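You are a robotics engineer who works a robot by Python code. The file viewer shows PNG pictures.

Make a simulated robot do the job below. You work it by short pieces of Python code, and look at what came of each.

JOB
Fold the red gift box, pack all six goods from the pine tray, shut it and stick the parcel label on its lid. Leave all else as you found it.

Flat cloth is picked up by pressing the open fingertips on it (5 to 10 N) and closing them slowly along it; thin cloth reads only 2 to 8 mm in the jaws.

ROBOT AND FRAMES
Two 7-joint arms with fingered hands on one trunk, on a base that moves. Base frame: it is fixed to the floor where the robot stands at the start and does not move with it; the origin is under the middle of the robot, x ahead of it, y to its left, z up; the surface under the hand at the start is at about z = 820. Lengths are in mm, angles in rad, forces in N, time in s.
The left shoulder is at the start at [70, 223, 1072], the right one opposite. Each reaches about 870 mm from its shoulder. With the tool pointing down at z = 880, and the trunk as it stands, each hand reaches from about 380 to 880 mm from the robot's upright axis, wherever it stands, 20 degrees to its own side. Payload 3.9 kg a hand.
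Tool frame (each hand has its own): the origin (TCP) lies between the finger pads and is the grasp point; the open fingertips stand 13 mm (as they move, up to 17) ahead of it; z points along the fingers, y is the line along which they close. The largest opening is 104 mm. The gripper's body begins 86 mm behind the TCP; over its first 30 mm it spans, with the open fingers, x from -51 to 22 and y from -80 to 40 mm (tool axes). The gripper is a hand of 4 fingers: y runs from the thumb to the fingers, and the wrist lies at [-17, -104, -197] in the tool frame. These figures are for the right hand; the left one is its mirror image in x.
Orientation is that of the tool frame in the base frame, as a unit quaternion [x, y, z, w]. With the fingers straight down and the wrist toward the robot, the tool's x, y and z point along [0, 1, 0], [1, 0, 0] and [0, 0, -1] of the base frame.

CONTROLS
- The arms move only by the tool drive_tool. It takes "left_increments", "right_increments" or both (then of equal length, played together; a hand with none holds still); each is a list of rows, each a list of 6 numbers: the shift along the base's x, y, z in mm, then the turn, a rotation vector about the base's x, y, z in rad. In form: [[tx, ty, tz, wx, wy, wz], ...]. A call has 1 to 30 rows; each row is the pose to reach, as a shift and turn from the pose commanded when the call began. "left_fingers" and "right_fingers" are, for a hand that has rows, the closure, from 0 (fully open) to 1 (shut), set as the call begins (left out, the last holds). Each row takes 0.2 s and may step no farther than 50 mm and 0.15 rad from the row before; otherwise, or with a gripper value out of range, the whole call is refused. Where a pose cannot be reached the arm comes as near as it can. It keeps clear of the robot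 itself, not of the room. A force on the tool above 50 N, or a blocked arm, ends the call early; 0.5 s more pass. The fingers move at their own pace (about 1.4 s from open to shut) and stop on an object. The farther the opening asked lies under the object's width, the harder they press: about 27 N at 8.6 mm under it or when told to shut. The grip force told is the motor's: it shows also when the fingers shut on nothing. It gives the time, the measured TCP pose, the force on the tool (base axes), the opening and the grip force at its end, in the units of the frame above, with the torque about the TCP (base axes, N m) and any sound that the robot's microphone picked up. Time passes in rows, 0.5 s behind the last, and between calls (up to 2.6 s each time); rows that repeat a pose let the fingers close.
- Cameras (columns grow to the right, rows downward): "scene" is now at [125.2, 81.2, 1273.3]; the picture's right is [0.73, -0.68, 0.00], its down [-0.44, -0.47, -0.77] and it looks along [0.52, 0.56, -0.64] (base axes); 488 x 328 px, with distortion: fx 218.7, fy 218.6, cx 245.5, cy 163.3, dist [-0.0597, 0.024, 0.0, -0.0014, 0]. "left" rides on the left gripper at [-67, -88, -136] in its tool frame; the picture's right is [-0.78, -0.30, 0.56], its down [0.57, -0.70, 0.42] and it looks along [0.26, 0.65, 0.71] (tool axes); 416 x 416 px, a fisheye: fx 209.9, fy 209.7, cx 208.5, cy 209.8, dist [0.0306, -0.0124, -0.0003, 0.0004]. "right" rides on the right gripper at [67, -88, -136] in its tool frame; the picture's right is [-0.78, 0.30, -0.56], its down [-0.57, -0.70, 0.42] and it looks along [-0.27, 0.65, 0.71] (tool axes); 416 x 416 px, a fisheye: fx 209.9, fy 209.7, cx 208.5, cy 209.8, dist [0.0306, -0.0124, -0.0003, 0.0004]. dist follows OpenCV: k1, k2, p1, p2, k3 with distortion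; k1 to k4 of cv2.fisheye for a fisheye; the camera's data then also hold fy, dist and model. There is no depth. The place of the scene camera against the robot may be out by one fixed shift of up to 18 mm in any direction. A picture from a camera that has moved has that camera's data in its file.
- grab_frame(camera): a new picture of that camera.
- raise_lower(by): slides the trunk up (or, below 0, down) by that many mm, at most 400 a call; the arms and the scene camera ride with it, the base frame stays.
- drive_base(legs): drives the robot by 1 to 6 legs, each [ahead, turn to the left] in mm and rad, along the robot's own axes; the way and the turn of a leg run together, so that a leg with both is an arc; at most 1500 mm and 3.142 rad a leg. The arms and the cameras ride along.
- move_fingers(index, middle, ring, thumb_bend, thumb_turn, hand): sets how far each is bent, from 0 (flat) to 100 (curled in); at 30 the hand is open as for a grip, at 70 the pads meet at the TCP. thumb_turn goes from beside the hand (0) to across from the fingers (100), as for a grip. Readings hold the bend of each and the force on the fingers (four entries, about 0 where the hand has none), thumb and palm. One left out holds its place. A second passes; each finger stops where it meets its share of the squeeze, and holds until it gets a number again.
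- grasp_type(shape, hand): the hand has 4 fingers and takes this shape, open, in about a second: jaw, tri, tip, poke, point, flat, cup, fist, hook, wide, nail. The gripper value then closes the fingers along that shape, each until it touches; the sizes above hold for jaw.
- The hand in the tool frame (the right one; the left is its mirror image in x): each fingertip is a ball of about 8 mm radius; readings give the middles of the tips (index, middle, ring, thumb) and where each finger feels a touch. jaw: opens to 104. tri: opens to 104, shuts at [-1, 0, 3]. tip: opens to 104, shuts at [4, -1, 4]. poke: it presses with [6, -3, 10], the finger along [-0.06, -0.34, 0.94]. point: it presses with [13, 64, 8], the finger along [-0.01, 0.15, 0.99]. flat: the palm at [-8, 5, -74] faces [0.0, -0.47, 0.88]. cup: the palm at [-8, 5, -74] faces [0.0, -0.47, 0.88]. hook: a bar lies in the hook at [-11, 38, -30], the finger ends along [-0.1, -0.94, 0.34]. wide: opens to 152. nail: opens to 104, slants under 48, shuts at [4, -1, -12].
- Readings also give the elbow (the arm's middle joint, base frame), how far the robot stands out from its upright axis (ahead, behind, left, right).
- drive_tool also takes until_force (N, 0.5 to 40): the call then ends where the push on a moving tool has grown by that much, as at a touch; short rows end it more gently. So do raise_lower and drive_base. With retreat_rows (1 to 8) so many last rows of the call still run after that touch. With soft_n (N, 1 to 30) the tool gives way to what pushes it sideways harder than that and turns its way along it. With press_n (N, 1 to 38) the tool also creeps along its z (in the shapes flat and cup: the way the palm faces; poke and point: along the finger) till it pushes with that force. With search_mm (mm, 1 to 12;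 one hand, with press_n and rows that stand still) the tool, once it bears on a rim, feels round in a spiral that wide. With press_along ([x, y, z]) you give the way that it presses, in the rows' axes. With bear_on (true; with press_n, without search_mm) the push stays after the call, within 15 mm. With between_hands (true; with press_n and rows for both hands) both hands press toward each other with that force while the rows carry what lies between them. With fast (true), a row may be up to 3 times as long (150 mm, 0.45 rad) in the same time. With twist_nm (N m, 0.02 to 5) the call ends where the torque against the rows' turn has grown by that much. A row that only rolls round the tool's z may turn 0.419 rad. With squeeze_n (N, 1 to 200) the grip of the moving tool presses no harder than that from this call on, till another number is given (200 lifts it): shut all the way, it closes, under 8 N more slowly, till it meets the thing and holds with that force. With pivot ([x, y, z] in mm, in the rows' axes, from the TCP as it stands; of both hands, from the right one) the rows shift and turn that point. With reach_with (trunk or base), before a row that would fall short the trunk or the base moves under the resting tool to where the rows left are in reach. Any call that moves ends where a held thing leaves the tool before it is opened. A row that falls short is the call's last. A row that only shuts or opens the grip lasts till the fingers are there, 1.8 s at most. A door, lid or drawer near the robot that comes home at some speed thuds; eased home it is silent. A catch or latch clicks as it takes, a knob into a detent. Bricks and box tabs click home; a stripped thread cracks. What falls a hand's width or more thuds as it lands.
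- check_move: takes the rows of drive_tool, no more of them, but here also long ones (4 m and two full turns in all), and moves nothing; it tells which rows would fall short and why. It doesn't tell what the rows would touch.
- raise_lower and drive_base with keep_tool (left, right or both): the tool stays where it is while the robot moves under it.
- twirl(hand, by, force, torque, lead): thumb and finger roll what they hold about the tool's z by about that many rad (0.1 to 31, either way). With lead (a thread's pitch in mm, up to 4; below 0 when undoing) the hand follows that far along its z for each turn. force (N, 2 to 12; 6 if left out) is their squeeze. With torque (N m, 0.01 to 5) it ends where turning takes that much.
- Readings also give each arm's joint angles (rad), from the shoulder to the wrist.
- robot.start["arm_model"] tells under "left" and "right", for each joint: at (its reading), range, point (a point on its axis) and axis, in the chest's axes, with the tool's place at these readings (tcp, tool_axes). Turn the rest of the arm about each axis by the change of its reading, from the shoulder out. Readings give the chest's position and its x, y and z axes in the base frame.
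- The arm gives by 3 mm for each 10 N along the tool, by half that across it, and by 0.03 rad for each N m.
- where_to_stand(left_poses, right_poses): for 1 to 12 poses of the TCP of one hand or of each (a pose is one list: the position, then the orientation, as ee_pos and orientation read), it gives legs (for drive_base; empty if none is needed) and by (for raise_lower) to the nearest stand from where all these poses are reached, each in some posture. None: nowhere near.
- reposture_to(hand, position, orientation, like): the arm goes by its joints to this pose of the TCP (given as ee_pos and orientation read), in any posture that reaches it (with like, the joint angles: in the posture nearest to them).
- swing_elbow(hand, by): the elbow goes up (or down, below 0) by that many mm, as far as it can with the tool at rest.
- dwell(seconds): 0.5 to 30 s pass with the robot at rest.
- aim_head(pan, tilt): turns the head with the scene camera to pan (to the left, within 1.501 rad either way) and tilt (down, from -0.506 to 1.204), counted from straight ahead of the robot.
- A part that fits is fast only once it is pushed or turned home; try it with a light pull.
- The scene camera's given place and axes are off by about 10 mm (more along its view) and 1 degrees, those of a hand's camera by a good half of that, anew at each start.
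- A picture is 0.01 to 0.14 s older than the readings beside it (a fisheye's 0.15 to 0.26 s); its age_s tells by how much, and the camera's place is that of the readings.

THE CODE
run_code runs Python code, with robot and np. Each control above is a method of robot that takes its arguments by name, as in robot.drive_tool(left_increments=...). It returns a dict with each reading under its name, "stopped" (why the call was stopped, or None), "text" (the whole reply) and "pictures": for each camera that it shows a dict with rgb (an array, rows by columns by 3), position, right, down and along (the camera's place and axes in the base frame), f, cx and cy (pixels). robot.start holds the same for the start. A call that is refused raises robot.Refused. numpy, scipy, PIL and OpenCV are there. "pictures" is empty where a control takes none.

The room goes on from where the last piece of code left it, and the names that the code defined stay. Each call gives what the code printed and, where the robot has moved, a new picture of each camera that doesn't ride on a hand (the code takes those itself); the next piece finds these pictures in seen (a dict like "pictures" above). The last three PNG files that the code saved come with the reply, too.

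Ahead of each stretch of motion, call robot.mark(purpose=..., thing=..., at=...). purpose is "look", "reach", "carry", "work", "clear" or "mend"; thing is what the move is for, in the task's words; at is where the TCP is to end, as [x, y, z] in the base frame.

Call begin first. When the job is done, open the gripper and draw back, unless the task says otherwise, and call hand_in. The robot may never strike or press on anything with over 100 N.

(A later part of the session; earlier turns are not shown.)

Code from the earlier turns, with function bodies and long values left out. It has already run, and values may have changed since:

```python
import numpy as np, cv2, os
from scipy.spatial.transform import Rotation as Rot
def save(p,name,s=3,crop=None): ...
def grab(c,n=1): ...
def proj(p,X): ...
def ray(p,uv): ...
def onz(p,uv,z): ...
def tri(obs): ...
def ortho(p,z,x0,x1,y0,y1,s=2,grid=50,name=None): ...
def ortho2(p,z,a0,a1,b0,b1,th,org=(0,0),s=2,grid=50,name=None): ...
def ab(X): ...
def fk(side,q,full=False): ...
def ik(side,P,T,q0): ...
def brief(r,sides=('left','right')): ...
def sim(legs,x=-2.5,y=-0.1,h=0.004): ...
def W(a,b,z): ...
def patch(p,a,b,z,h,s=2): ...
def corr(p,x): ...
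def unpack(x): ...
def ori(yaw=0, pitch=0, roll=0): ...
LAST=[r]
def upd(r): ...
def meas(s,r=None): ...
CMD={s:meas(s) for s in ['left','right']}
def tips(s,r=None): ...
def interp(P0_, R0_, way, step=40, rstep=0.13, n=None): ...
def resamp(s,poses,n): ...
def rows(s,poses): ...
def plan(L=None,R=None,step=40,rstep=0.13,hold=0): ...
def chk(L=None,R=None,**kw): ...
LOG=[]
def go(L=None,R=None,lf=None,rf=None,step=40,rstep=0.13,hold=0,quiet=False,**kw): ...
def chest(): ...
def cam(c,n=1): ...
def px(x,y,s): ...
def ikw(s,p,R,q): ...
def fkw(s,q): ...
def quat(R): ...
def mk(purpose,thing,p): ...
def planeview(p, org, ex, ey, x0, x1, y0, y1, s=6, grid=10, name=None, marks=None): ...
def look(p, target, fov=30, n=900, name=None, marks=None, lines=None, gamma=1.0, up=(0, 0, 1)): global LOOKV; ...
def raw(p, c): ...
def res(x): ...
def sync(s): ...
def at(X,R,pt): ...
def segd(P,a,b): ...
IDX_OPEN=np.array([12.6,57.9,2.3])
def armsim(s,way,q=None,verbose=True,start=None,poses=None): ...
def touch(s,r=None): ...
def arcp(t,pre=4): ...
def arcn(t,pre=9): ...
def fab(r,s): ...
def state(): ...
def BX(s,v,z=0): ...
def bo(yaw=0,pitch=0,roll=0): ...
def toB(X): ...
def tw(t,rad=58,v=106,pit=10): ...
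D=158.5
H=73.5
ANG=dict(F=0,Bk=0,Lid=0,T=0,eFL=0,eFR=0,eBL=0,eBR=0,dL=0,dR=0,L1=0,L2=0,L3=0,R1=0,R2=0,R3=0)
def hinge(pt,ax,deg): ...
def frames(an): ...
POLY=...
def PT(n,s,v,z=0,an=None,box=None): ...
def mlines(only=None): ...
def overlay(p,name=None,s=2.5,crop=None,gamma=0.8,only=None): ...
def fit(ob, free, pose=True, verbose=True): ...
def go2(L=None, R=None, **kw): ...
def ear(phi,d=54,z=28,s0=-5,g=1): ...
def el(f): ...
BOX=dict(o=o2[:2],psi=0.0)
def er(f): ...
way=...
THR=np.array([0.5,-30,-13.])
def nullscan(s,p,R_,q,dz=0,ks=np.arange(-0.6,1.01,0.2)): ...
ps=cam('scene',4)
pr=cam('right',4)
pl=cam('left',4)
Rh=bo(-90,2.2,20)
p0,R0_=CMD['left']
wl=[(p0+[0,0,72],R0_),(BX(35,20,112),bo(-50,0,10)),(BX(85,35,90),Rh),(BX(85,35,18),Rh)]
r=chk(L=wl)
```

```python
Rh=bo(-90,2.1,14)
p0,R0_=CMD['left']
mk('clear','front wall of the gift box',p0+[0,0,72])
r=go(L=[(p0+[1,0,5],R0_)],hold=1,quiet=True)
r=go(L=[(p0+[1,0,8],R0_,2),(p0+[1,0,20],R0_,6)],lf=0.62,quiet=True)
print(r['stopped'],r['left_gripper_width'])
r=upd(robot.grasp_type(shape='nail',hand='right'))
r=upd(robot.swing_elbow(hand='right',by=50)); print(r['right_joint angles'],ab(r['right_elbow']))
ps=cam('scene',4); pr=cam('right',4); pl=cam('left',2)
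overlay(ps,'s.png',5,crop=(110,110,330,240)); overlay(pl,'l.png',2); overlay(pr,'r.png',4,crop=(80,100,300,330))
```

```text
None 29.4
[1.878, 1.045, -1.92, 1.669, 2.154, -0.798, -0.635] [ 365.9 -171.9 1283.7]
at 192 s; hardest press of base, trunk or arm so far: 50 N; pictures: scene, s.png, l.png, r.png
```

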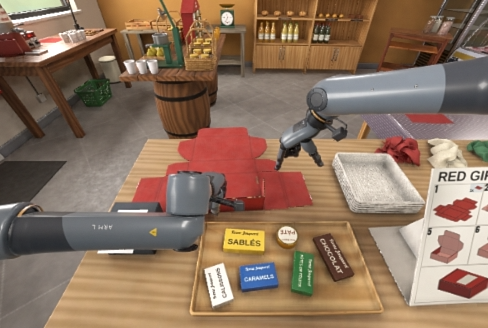

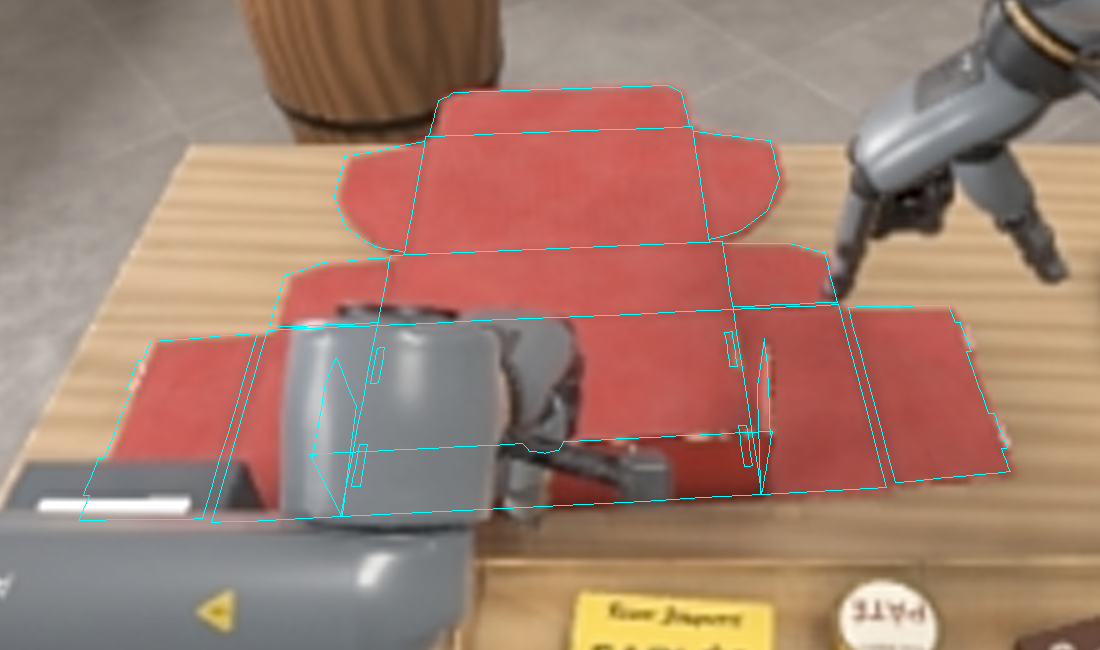

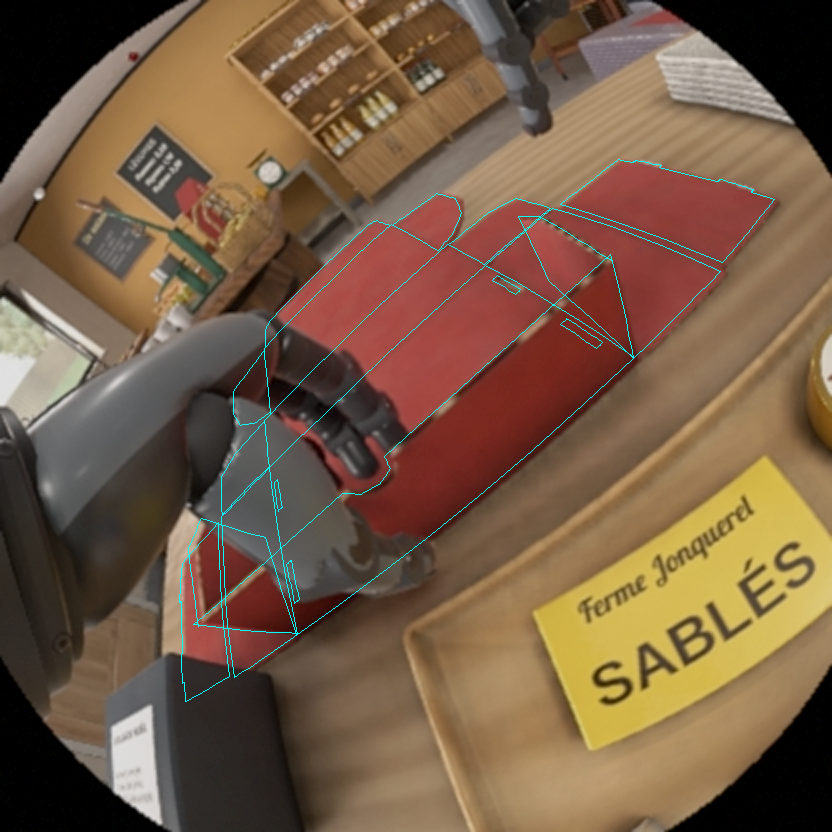

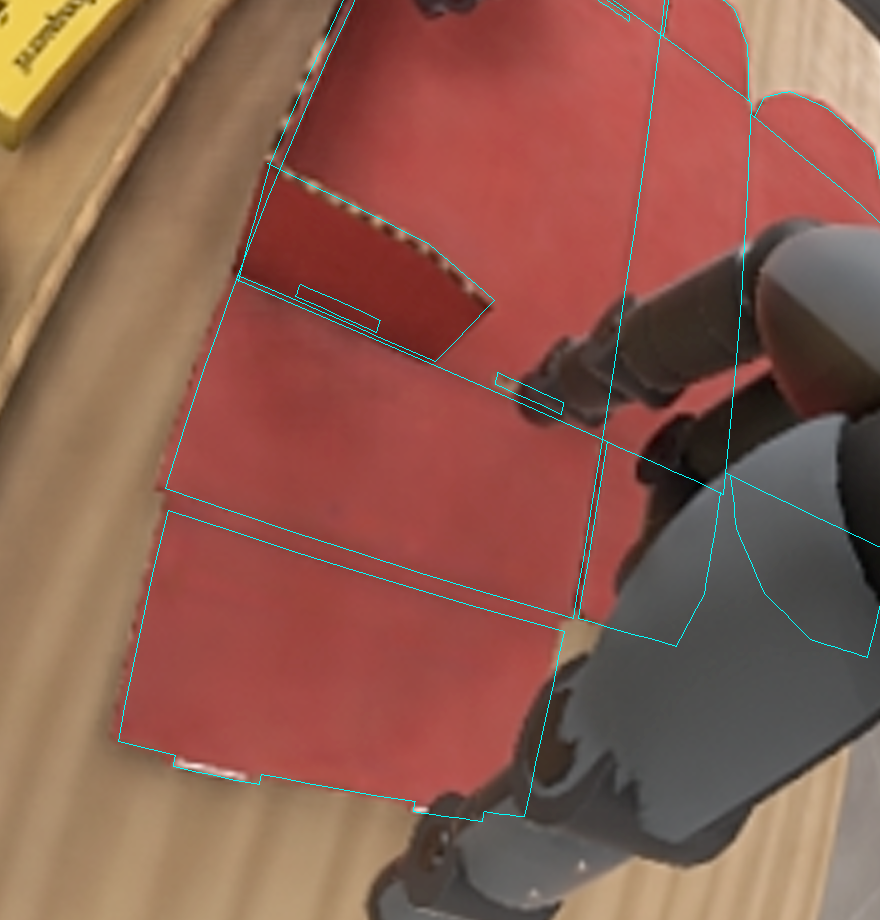

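```python
BOX['o']=np.array([594.,265.5]); BOX['psi']=2.9
Rh=bo(-90,2.1,14); Rn=bo(90,-6,-20)
mk('reach','base of the gift box (hold down) and its back-right ear',BX(85,35,22))
pl0=CMD['left'][0]
wr=[(at(BX(187,-218,45),Rn,THR),Rn)]
armsim('right',wr)
r=go(L=[(np.r_[pl0[:2],922],R0_)],R=[(0.7*CMD['right'][0]+0.3*wr[0][0]+[0,0,15],bo(79,-12,-10))],rf=0.6,quiet=True); print(r['stopped'])
r=go(L=[(BX(38,18,112),bo(-50,0,7)),(BX(85,35,88),Rh),(BX(85,35,22),Rh)],R=wr,lf=0)
print(r['right_joint angles'],ab(r['right_elbow']))
r=upd(robot.move_fingers(index=100,hand='right')); print(r['right_fingertips'],r['right_bend']); print(toB(tips('left')),toB(tips('right')))
ps=cam('scene',4); pr=cam('right',4); pl=cam('left',2)
overlay(ps,'s.png',5,crop=(110,110,330,240)); overlay(pl,'l.png',2); overlay(pr,'r.png',2.4)
```

```text
[697.  57. 922.] e0 el[ 382. -161. 1259.] wr[ 671.   -2. 1135.] card145 [ 1.78  0.97 -1.86  1.54  2.16 -0.77 -0.79]
[730.  67. 899.] e0 el[ 398. -146. 1228.] wr[ 6.950e+02 -1.000e+00  1.109e+03] card128 [ 1.67  0.88 -1.78  1.38  2.18 -0.76 -0.98]
[763.  76. 876.] e0 el[ 413. -126. 1193.] wr[ 721.   -0. 1081.] card107 [ 1.56  0.77 -1.68  1.17  2.2  -0.78 -1.19]
[795.  86. 852.] e0 el[ 424.  -92. 1154.] wr[ 748.   -0. 1053.] card96 [ 1.46  0.61 -1.55  0.88  2.22 -0.85 -1.45]
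None
t 196.4 stopped None
left abz [679.6 303.5 842.8] F [-0.  -0.5  0.6] T [0.03, 0.0, -0.03] w 104.2 gf 0.0 ff [0.1, 0.0, 0.0, 0.0, 0.1, 0.0]
right abz [795.5  84.6 852.6] F [ 0.2 -0.5 -0.5] T [-0.02, 0.04, 0.0] w 41.2 gf 0.2 ff [0.0, 0.1, 0.1, 0.1, 0.0, 0.0]
  > left joints allow a turn about the tool's z of: [2.618, -0.349]
  > right joints allow a turn about the tool's z of: [0.698, -0.175]
  > hardest press of base, trunk or arm so far: 50 N
  > stops so far: 1
[1.471, 0.611, -1.567, 0.878, 2.243, -0.852, -1.456] [ 427.5  -93.1 1154.2]
[[7.1, -11.7, -48.0], [-11.7, -2.6, -44.8], [-30.1, -7.2, -52.4], [1.2, -30.1, -12.3]] [95.0, 93.0, 95.0, 43.0, 100.0]
[[ 76.9 -24.8  16.7]
 [ 99.3 -25.1  21.1]
 [121.6 -26.3  30.7]
 [ 88.3  94.1  17.3]] [[ 168.2 -198.2   71.1]
 [ 187.  -188.8   73.5]
 [ 201.7 -192.    87.4]
 [ 186.  -219.8   41.6]]
at 198 s; hardest press of base, trunk or arm so far: 50 N; pictures: scene, s.png, l.png, r.png
```

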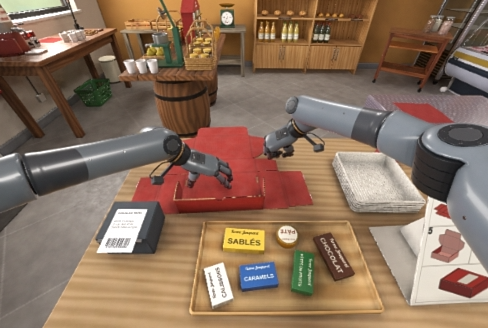

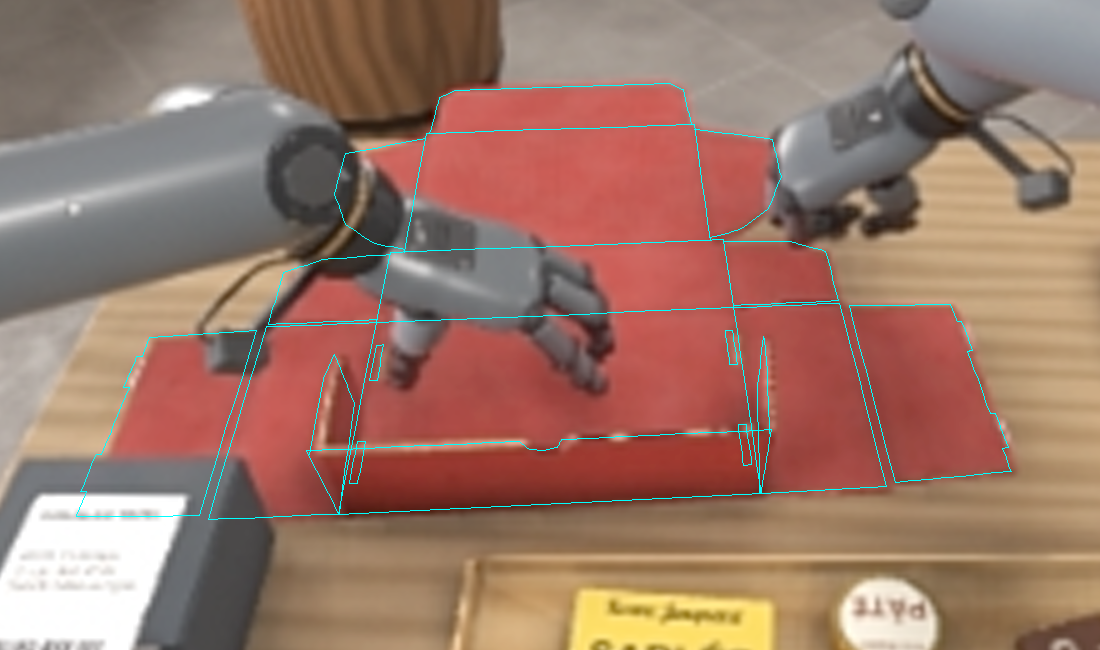

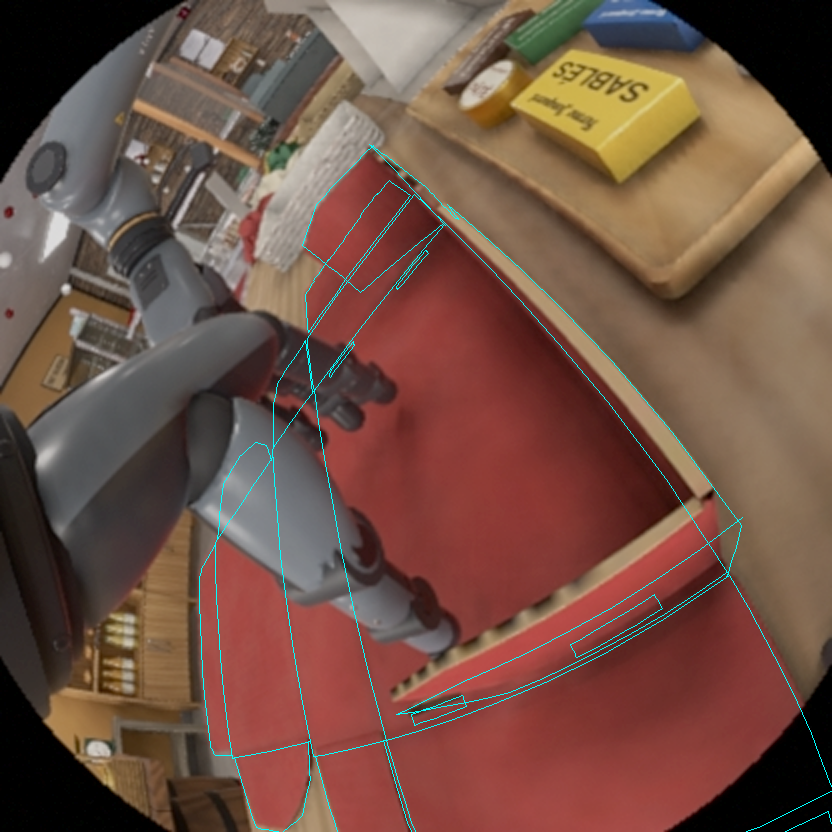

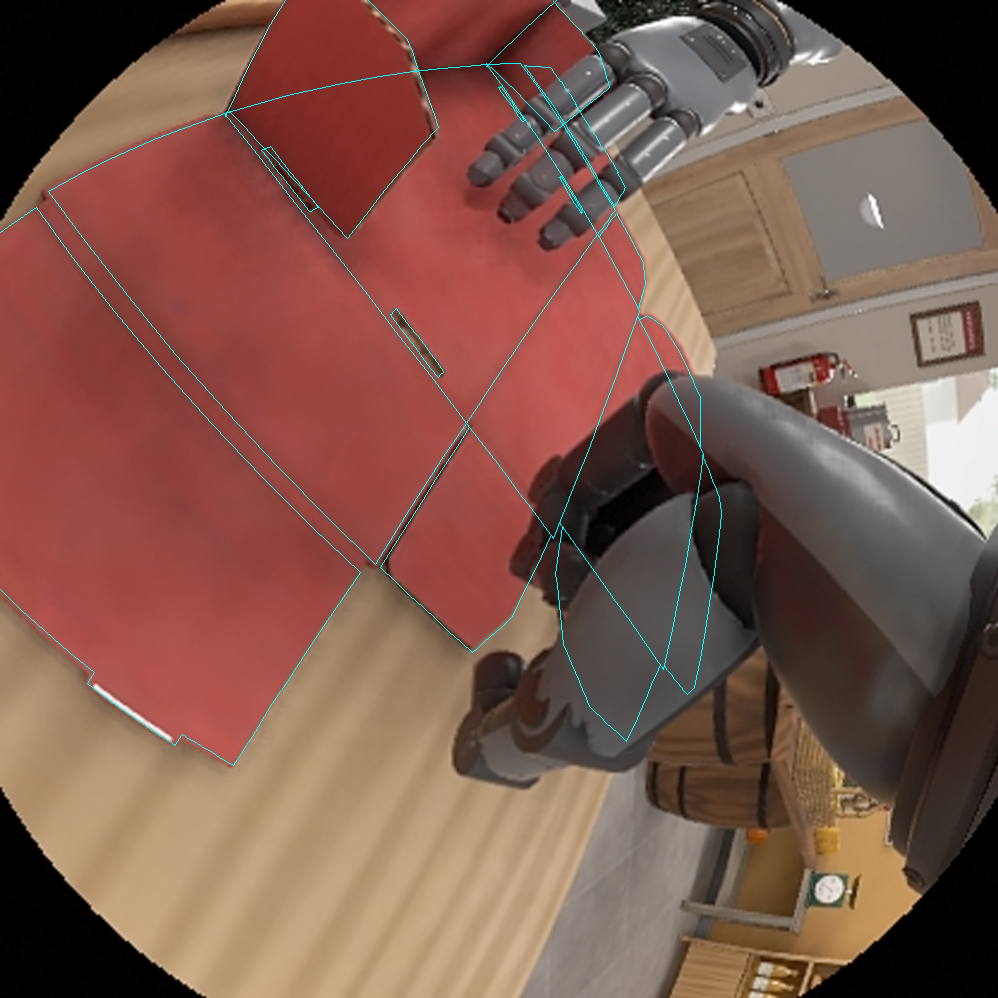

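```python
for i,r in enumerate(LOG):
    if r.get('left_shape')=='nail':
        print(i,r['t'],np.round(tips('left',r)[3],1),np.round(ab(r['left_ft_force']),1),r['left_touch'][3],r['left_fingertips'][3],str(r['stopped'])[:30])
mk('work','base of the gift box: hold it down',BX(85,35,12))
r=go(L=[(BX(85,35,14),Rh,8)],quiet=True)
r=go(L=[CMD['left']],hold=4,press_n=28,press_along=[0,0,-1],bear_on=True)
print(toB(tips('left')),r['left_touch'])
```

```text
Traceback (most recent call last):
  File "code80", line 3, in <module>
    print(i,r['t'],np.round(tips('left',r)[3],1),np.round(ab(r['left_ft_force']),1),r['left_touch'][3],r['left_fingertips'][3],str(r['stopped'])[:30])
                                                                                    ~^^^^^^^^^^^^^^
KeyError: 'left_touch'
at 198 s; hardest press of base, trunk or arm so far: 50 N; pictures: none, as the robot has not moved
```

```python
for i,r in enumerate(LOG):
    if r.get('left_shape')=='nail':
        print(i,r['t'],np.round(tips('left',r)[3],1),np.round(ab(r['left_ft_force']),1),r.get('left_touch',[0]*4)[3],r['left_fingertips'][3],str(r['stopped'])[:30])
mk('work','base of the gift box: hold it down',BX(85,35,12))
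r=go(L=[(BX(85,35,14),Rh,8)],hold=4,press_n=28,press_along=[0,0,-1],bear_on=True)
print(toB(tips('left')),r.get('left_touch'))
```

```text
10 44.4 [559.3 326.3 894.6] [-0.2  0.5 -0.9] 0 [-1.5, -30.5, -11.4] None
11 46.1 [559.2 326.6 896.3] [-0.7  0.3  0. ] 0 [-1.2, -30.8, -13.2] None
12 48.0 [559.  326.6 896.4] [ 0.5 -0.1  0.8] 0 [-1.2, -30.8, -13.2] None
13 52.4 [535.3 326.2 837.4] [ 0.2 -1.2  0.2] 0 [-1.2, -30.8, -13.2] None
14 69.0 [534.8 327.  840.2] [ 0.8 -0.5  0. ] 0 [-1.2, -30.8, -13.2] None
15 69.7 [535.  326.7 840. ] [ 0.8 -0.1  0.4] 0 [-1.2, -30.8, -13.2] None
16 71.6 [538.2 325.5 828.8] [-0.4 -0.4  0.6] [-0.6, -29.9, -3.8] [-1.2, -30.8, -13.2] stopped in row 6 (left hand): 
17 73.6 [552.4 328.4 828.9] [-1.3 -0.3  1.9] [2.8, -25.1, -5.1] [0.3, -29.7, -13.4] None
18 74.6 [552.4 328.5 828.9] [-1.  -0.3  2.9] [3.0, -25.5, -4.6] [0.3, -29.7, -13.4] None
19 75.9 [551.3 327.6 829.5] [-0.7  0.4  0.2] 0 [0.3, -29.7, -13.4] None
20 77.6 [551.7 323.3 828.1] [-4.2 -0.6  6. ] [1.8, -27.1, -5.6] [-1.5, -30.5, -13.2] None
21 80.9 [562.  324.9 850.7] [-0.3  0.9  0.1] 0 [-1.6, -28.8, -12.4] None
t 199.8 stopped None
left abz [680.2 302.9 831.8] F [-3.6  1.7 27.7] T [0.2, 0.28, 0.03] w 104.2 gf 0.0 ff [11.9, 0.1, 0.1, 0.0, 15.4, 0.1]
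  > left_mean force: [-2.65, 0.66, 19.34]
  > left_still pressing with: 28
  > left_touch: [[-15.1, 60.8, 7.9], -, -, [-0.8, -66.9, 5.5]]
  > right_mean force: [-0.26, -0.03, -0.2]
  > left joints allow a turn about the tool's z of: [2.618, -0.175]
  > hardest press of base, trunk or arm so far: 50 N
  > stops so far: 1
[[ 77.3 -25.9   6.2]
 [ 99.6 -26.1  10.8]
 [121.8 -27.1  20.7]
 [ 88.2  94.8   5.9]] [[-15.1, 60.8, 7.9], None, None, [-0.8, -66.9, 5.5]]
at 200 s; hardest press of base, trunk or arm so far: 50 N; pictures: scene
```

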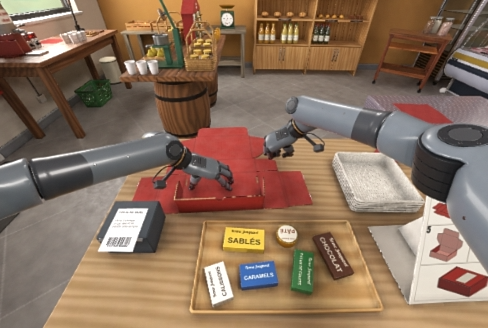

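```python
for i,r in enumerate(LOG):
    if 75<r['t']<135:
        p,R_=meas('left',r)
        print(i,r['t'],r['left_shape'],np.round(tips('left',r)[3],1),'pitch',round(np.degrees(np.arcsin(R_[2,1]))),np.round(ab(r['left_ft_force']),1),r.get('left_touch',[0]*4)[3],r['left_fingertips'][3],str(r['stopped'])[:30])
```

```text
19 75.9 nail [551.3 327.6 829.5] pitch 4 [-0.7  0.4  0.2] 0 [0.3, -29.7, -13.4] None
20 77.6 nail [551.7 323.3 828.1] pitch 4 [-4.2 -0.6  6. ] [1.8, -27.1, -5.6] [-1.5, -30.5, -13.2] None
21 80.9 nail [562.  324.9 850.7] pitch 4 [-0.3  0.9  0.1] 0 [-1.6, -28.8, -12.4] None
22 87.2 fingers [552.1 331.2 828.7] pitch -6 [0.7 0.8 0.7] [-5.5, -23.8, -3.6] [-1.6, -28.8, -12.4] stopped in row 9 (left hand): 
23 89.1 fingers [558.3 333.1 828.8] pitch -6 [-10.    0.9   4.3] [0.4, -26.9, -4.2] [0.1, -31.9, -12.1] None
24 90.9 fingers [558.9 333.2 838.4] pitch -6 [-4.8  0.4 -1.9] [5.4, -26.2, -2.8] [0.5, -31.5, -11.4] None
25 92.7 fingers [575.  331.8 872.5] pitch -6 [-0.6 -1.2  0. ] 0 [-0.9, -29.9, -12.8] None
26 96.7 fingers [551.7 334.3 837.4] pitch -6 [-0.4 -0.   0.2] 0 [-0.9, -29.9, -12.8] None
27 98.3 fingers [551.8 335.  836.5] pitch -6 [ 0.5 -0.7 -0.3] 0 [-0.9, -29.9, -12.8] None
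28 99.8 fingers [549.3 333.9 837.3] pitch -6 [ 0.3 -0.1  1.1] 0 [-0.9, -29.9, -12.8] None
29 101.6 fingers [550.3 336.1 828.8] pitch -6 [ 0.5  0.2 -0.8] 0 [-0.2, -29.7, -12.4] stopped in row 6 (left hand): 
30 104.3 fingers [559.9 335.9 829.5] pitch -6 [-11.6   1.1   3.2] [1.2, -28.7, -4.2] [0.2, -33.3, -10.9] None
31 106.2 fingers [559.6 334.4 844.9] pitch 0 [-10.6   0.1  -1.8] [5.0, -28.9, -2.5] [-0.1, -33.8, -10.2] None
32 108.2 fingers [566.4 335.7 856.6] pitch -1 [-20.4   1.5   2.4] [4.8, -33.0, 0.1] [0.2, -36.0, -8.2] None
33 110.2 fingers [582.8 334.5 881.8] pitch -1 [-17.2   1.7  11.4] [5.5, -30.7, -1.8] [0.0, -36.2, -10.8] None
34 111.8 fingers [607.9 333.8 897.7] pitch 0 [-10.6   0.9  15.4] [-6.6, -26.0, -4.3] [0.3, -31.2, -13.2] None
35 114.4 fingers [581.3 328.6 891. ] pitch 15 [-0.7 -0.8  1.2] 0 [-0.7, -30.4, -13.2] None
36 117.4 fingers [561.7 330.6 845.8] pitch 10 [0.  0.1 0.7] 0 [-0.7, -30.4, -13.2] None
37 119.0 fingers [562.  330.6 846. ] pitch 10 [ 0.2 -0.2 -0.3] 0 [-0.7, -30.4, -13.2] None
38 121.6 fingers [627.6 331.9 877.7] pitch 10 [-4.5  0.7  0. ] [-2.1, -24.2, -14.0] [-0.1, -30.1, -12.7] None
39 123.3 fingers [669.5 329.6 874.8] pitch 10 [-4.3 -0.7  2.5] [-2.8, -25.5, -3.6] [-0.9, -30.2, -13.0] None
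40 125.5 fingers [615.4 331.  873.6] pitch 10 [-0.1  0.6 -0.7] [-0.5, -22.4, -16.2] [0.4, -29.7, -13.2] None
41 128.6 fingers [615.8 331.1 873.3] pitch 10 [-0.9 -0.5 -0.2] [-1.1, -22.5, -15.5] [0.4, -29.7, -13.2] None
42 130.9 fingers [689.4 313.6 873.9] pitch 10 [-3.6  0.3  0. ] [5.7, -24.3, -3.7] [0.3, -30.8, -12.8] None
43 133.5 fingers [691.9 313.9 869.3] pitch 10 [-2.   0.5  2.9] [3.9, -24.1, -4.9] [0.7, -30.2, -12.8] None
at 200 s; hardest press of base, trunk or arm so far: 50 N; pictures: none, as the robot has not moved
```

```python
THR=np.array(LAST[0]['right_fingertips'][3])
def rep(s,r,k=3):
    print(r['t'],str(r['stopped'])[:40],'tip',toB(tips(s,r)[k]),'F',np.round(Rot.from_euler('z',-BOX['psi'],degrees=True).apply(fab(r,s)),1),'touch',r.get(s+'_touch'),'ff',r[s+'_finger forces'],[l for l in r['text'].split('\n') if 'sound' in l.lower() or 'heard' in l.lower()])
mk('reach','back-right ear of the gift box',at(BX(187,-207,6),Rn,THR))
r=go(R=[(at(BX(187,-209,18),Rn,THR),Rn,20)],quiet=True); rep('right',r)
d=toB(tips('right')[3])-[187,-209,18]; print(d)
r=go(R=[(CMD['right'][0]+[0,0,-(toB(tips('right')[3])[2]-3)],Rn,3)],until_force=2,quiet=True); rep('right',r)
print(ab(r['right_elbow']))
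pr=cam('right',4); overlay(pr,'r.png',5,crop=(140,200,300,340))
```

```text
201.5 None tip [ 188.8 -209.4   16.2] F [ 0.3  0.2 -0.8] touch None ff [0.0, 0.0, 0.0, 0.0, 0.0, 0.0] []
[ 1.8 -0.4 -1.8]
203.2 stopped in row 5 (right hand): the force tip [ 187.9 -208.6    6.1] F [ 0.5 -0.3  0.5] touch [None, None, None, [6.4, -25.3, -3.6]] ff [0.0, 0.0, 0.0, 0.1, 0.6, 0.1] []
[ 426.3  -70.2 1126.1]
at 203 s; hardest press of base, trunk or arm so far: 50 N; pictures: scene, r.png
```

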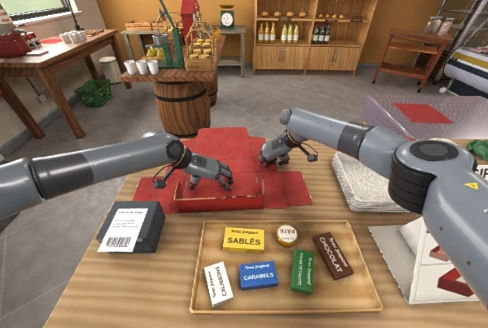

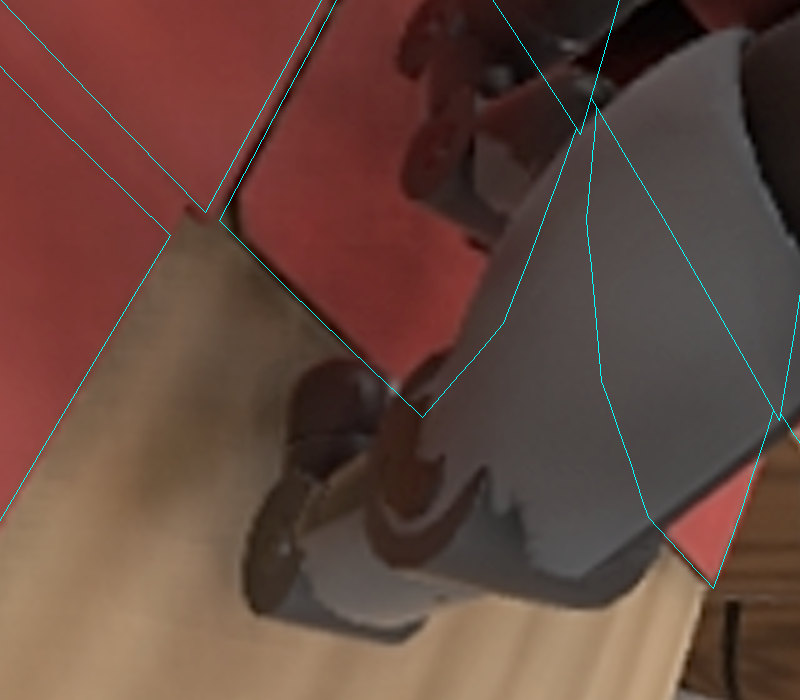

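```python
mk('work','back-right ear of the gift box: fold it',at(BX(187,-150,75),Rn,THR))
eV=BX(0,1,0)-BX(0,0,0); eS=BX(1,0,0)-BX(0,0,0); eZ=np.array([0,0,1.])
r=go(R=[(CMD['right'][0]+14*eV,Rn,3)],hold=2,press_n=2.5,press_along=[0,0,-1],quiet=True); rep('right',r); rep('left',r)
pr=cam('right',4); overlay(pr,'r.png',5,crop=(140,200,300,340))
```

```text
205.0 None tip [ 187.6 -201.1    7. ] F [-1.3 -6.   3.2] touch [None, None, None, [0.1, -26.7, -4.5]] ff [0.1, 0.0, 0.0, 0.0, 7.0, 0.1] []
205.0 None tip [88.3 94.3  7.7] F [-1.4  3.8 28.2] touch [[-14.2, 59.6, 6.8], None, None, [-2.8, -67.0, 6.9]] ff [11.9, 0.1, 0.0, 0.0, 16.0, 0.0] []
at 205 s; hardest press of base, trunk or arm so far: 50 N; pictures: scene, r.png
```

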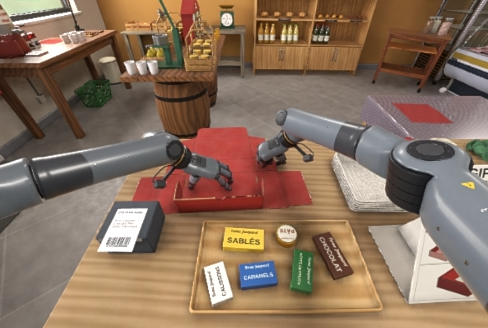

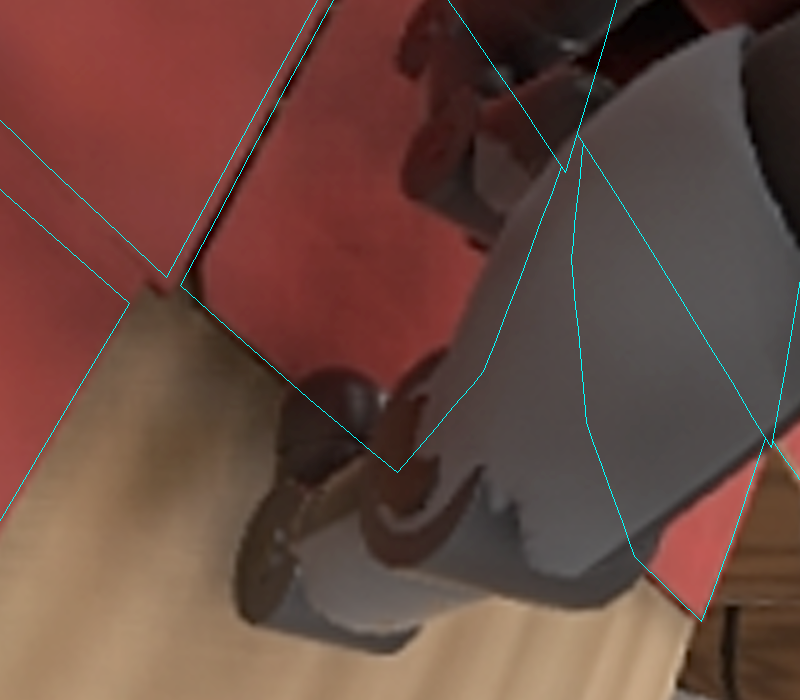

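```python
p,R_=CMD['right']; ct=R_.T@(BX(187,-197,-1.2)-p); print(ct)
def arcR(f,rad,pitch,s=187,v0=-122.5,roll=-20,pt=None,z0=-1.2):
    R_=bo(90,pitch,roll); f=np.radians(f)
    return (at(BX(s,v0-rad*np.cos(f),z0+rad*np.sin(f)),R_,ct if pt is None else pt),R_)
way=[arcR(1.5,72.5,-6),arcR(5,71.5,-5),arcR(10,71,-3),arcR(16,70.5,-1),arcR(23,70.5,0),arcR(30,70.5,0)]
r=go2(R=way,quiet=True); rep('right',r)
pr=cam('right',2); overlay(pr,'r.png',5,crop=(140,200,300,340))
```

```text
[  5.18775208 -26.06461313  -4.32306883]
206.9 None tip [ 189.5 -182.8   43. ] F [ 1.1  0.2 -0.8] touch None ff [0.0, 0.0, 0.1, 0.0, 0.0, 0.1] []
at 207 s; hardest press of base, trunk or arm so far: 50 N; pictures: scene, r.png
```

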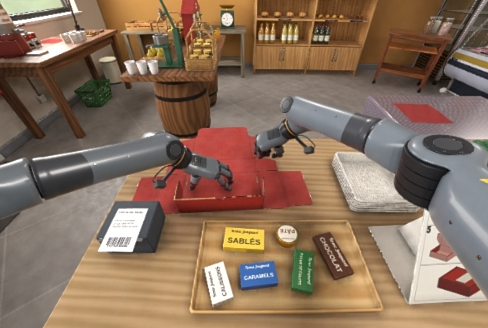

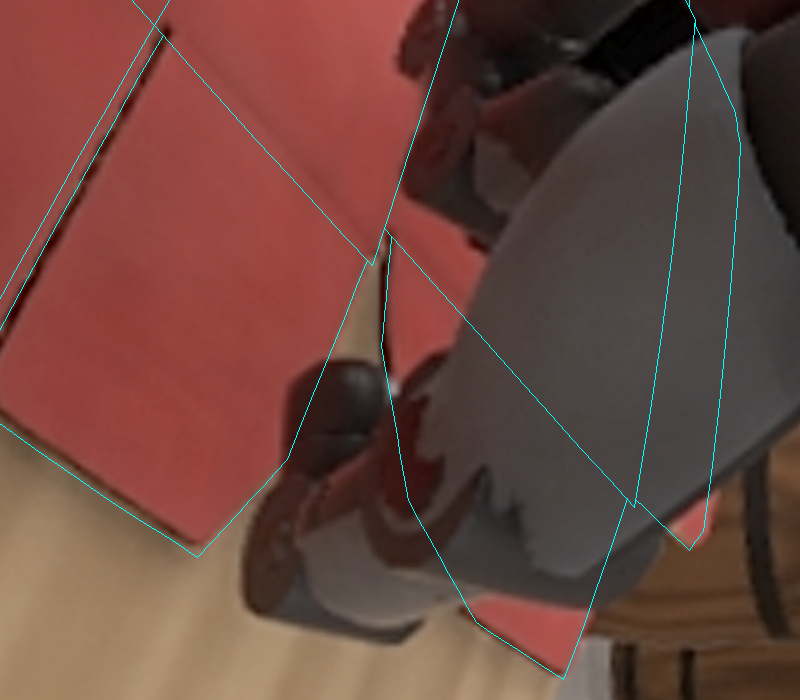

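```python
Rn=bo(72,-3,-15)
mk('mend','back-right ear of the gift box',at(BX(184,-205,6),Rn,THR))
wy=[(at(BX(186,-205,34),bo(78,-2,-17),THR),bo(78,-2,-17)),(at(BX(183,-207,16),Rn,THR),Rn,20)]
armsim('right',wy,verbose=2)
r=go(R=wy,quiet=True); rep('right',r)
r=go(R=[(CMD['right'][0]+[0,0,-(toB(tips('right')[3])[2]-3)],Rn,3)],until_force=2,quiet=True); rep('right',r); print(r['right_fingertips'][3])
v=toB(tips('right')[3])[1]
r=go(R=[(CMD['right'][0]+(-195.5-5+7.5-v)*eV,Rn,3)],hold=2,press_n=2.5,press_along=[0,0,-1],quiet=True); rep('right',r); print(r['right_fingertips'][3]); rep('left',r)
pr=cam('right',4); overlay(pr,'r.png',5,crop=(140,200,300,340))
```

```text
[797. 108. 849.] e0 el[ 422.  -85. 1142.] wr[ 746.   10. 1043.] card96 [ 1.43  0.57 -1.5   0.85  2.21 -0.81 -1.35]
[800.  99. 844.] e0 el[ 422.  -87. 1146.] wr[ 743.    9. 1040.] card97 [ 1.45  0.58 -1.57  0.88  2.19 -0.75 -1.21]
[799.  95. 825.] e0 el[ 423.  -80. 1142.] wr[ 741.   13. 1025.] card100 [ 1.45  0.55 -1.63  0.86  2.17 -0.7  -1.07]
208.0 None tip [ 184.5 -203.1   15.7] F [-0.1  0.1  0.3] touch None ff [0.0, 0.1, 0.0, 0.0, 0.0, 0.1] []
209.5 stopped in row 5 (right hand): the force tip [ 183.2 -203.5    8.4] F [0.2 0.7 0.2] touch [None, None, None, [5.5, -23.3, -4.0]] ff [0.0, 0.0, 0.1, 0.1, 0.5, 0.1] []
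[0.6, -29.9, -12.5]
210.8 None tip [ 182.2 -200.1    7.3] F [-1.6 -7.2  3.2] touch [None, None, None, [4.7, -26.5, -2.5]] ff [0.0, 0.1, 0.0, 0.0, 10.0, 0.0] []
[0.4, -32.0, -11.7]
210.8 None tip [88.8 93.9  5.9] F [-1.   5.2 28.8] touch [[-14.0, 59.0, 7.1], None, None, [-3.0, -65.5, 6.3]] ff [10.1, 0.2, 0.0, 0.1, 17.6, 0.1] []
at 211 s; hardest press of base, trunk or arm so far: 50 N; pictures: scene, r.png
```

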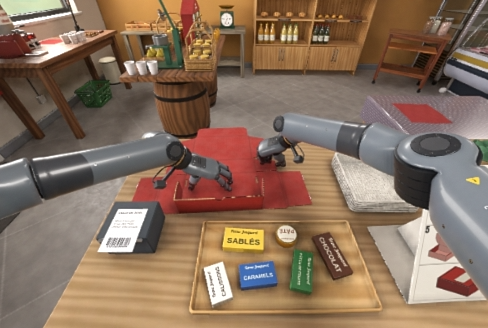

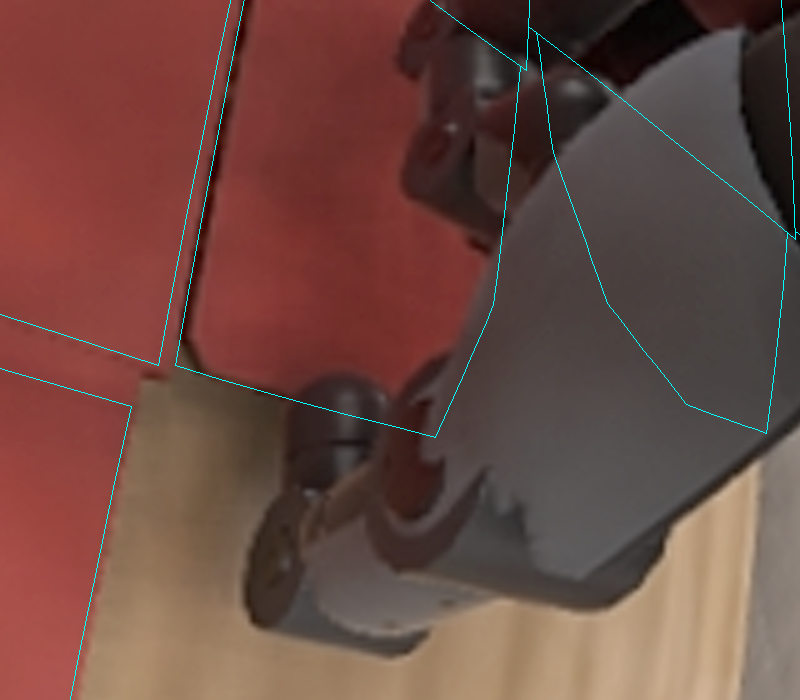

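```python
mk('work','back-right ear of the gift box: fold it',at(BX(184,-150,75),Rn,THR))
p,R_=CMD['right']; ct=R_.T@(BX(180,-196,-2)-p); print(ct)
def arcR(f,rad,pitch,s=180,v0=-122.5,roll=-15,yaw=72,pt=None,z0=-2):
    R_=bo(yaw,pitch,roll); f=np.radians(f)
    return (at(BX(s,v0-rad*np.cos(f),z0+rad*np.sin(f)),R_,ct if pt is None else pt),R_)
way=[arcR(1,72.5,-3),arcR(3,72,-3),arcR(6,71.5,-2),arcR(10,71.5,-1)]
r=go2(R=way,quiet=True); rep('right',r); print(r['right_fingertips'][3])
pr=cam('right',2); overlay(pr,'r.png',5,crop=(140,200,300,340))
```

```text
[  5.93957957 -28.25889545  -3.89405474]
212.1 None tip [ 184.4 -198.3   16.1] F [ 0.2 -8.6  0.4] touch [None, None, None, [4.2, -29.2, -2.5]] ff [0.1, 0.0, 0.1, 0.0, 8.4, 0.0] []
[-1.3, -32.8, -10.8]
at 212 s; hardest press of base, trunk or arm so far: 50 N; pictures: scene, r.png
```

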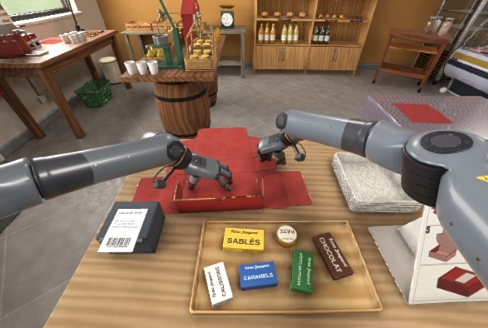

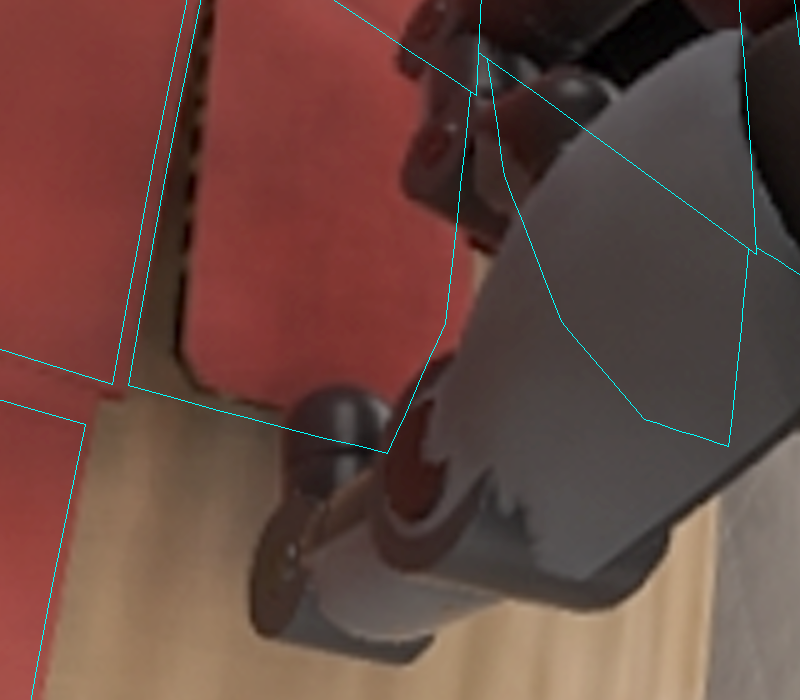

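```python
way=[arcR(f,71.5,0) for f in (16,23,31,40,50,60,70,80,90,100,110,118)]
r=go2(R=way,quiet=True); rep('right',r); print(r['right_fingertips'][3]); rep('left',r)
ANG['eBR']=118
ps=cam('scene',2); pr=cam('right',2); overlay(pr,'r.png',4,crop=(100,140,320,360)); overlay(ps,'s.png',5,crop=(110,110,330,240))
```

```text
215.5 None tip [182.  -84.9  69.2] F [-0.3  0.6 -0.5] touch [None, None, None, [6.2, -25.4, -4.4]] ff [0.1, 0.0, 0.0, 0.0, 0.6, 0.0] []
[0.4, -29.5, -12.8]
215.5 None tip [89.  94.3  6.3] F [-2.1  3.7 28.7] touch [[-13.8, 61.7, 7.2], [7.0, 62.8, 11.8], None, [-3.6, -68.3, 6.9]] ff [8.6, 1.2, 0.1, 0.0, 18.8, 0.0] []
at 216 s; hardest press of base, trunk or arm so far: 50 N; pictures: scene, r.png, s.png
```

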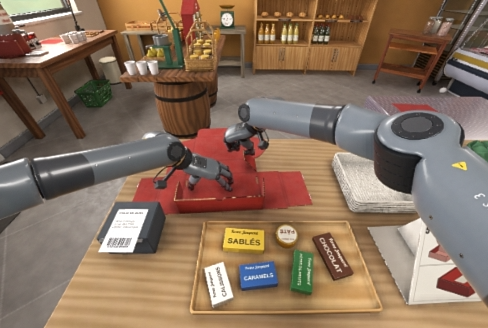

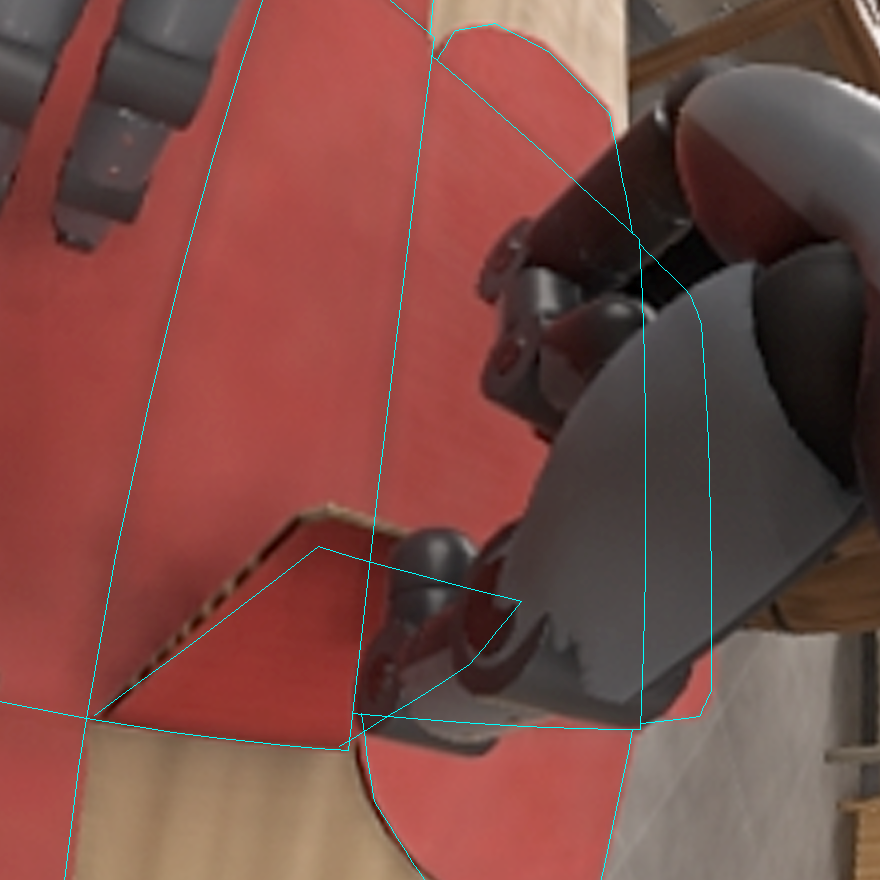

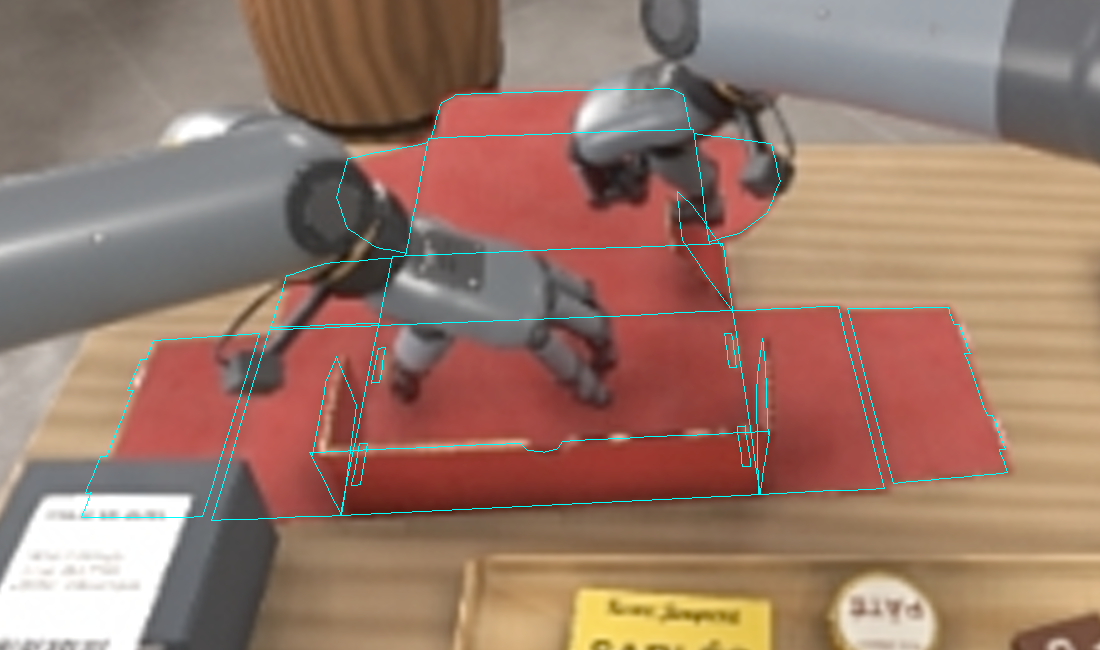

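```python
ct=np.array([5.6,-25.1,-3.8])
way=[arcR(f,rd,0) for f,rd in ((126,68),(135,66),(145,64),(155,63),(164,63),(170,63),(173,63))]
r=go2(R=way,quiet=True); rep('right',r)
ANG['eBR']=175
pr=cam('right',2); overlay(pr,'r.png',4,crop=(100,140,320,360))
```

```text
219.3 None tip [183.  -61.2  21.2] F [-2.5 -1.7  8.9] touch [None, None, None, [6.4, -24.3, -5.4]] ff [0.0, 0.0, 0.0, 0.1, 8.9, 0.0] []
at 219 s; hardest press of base, trunk or arm so far: 50 N; pictures: scene, r.png
```

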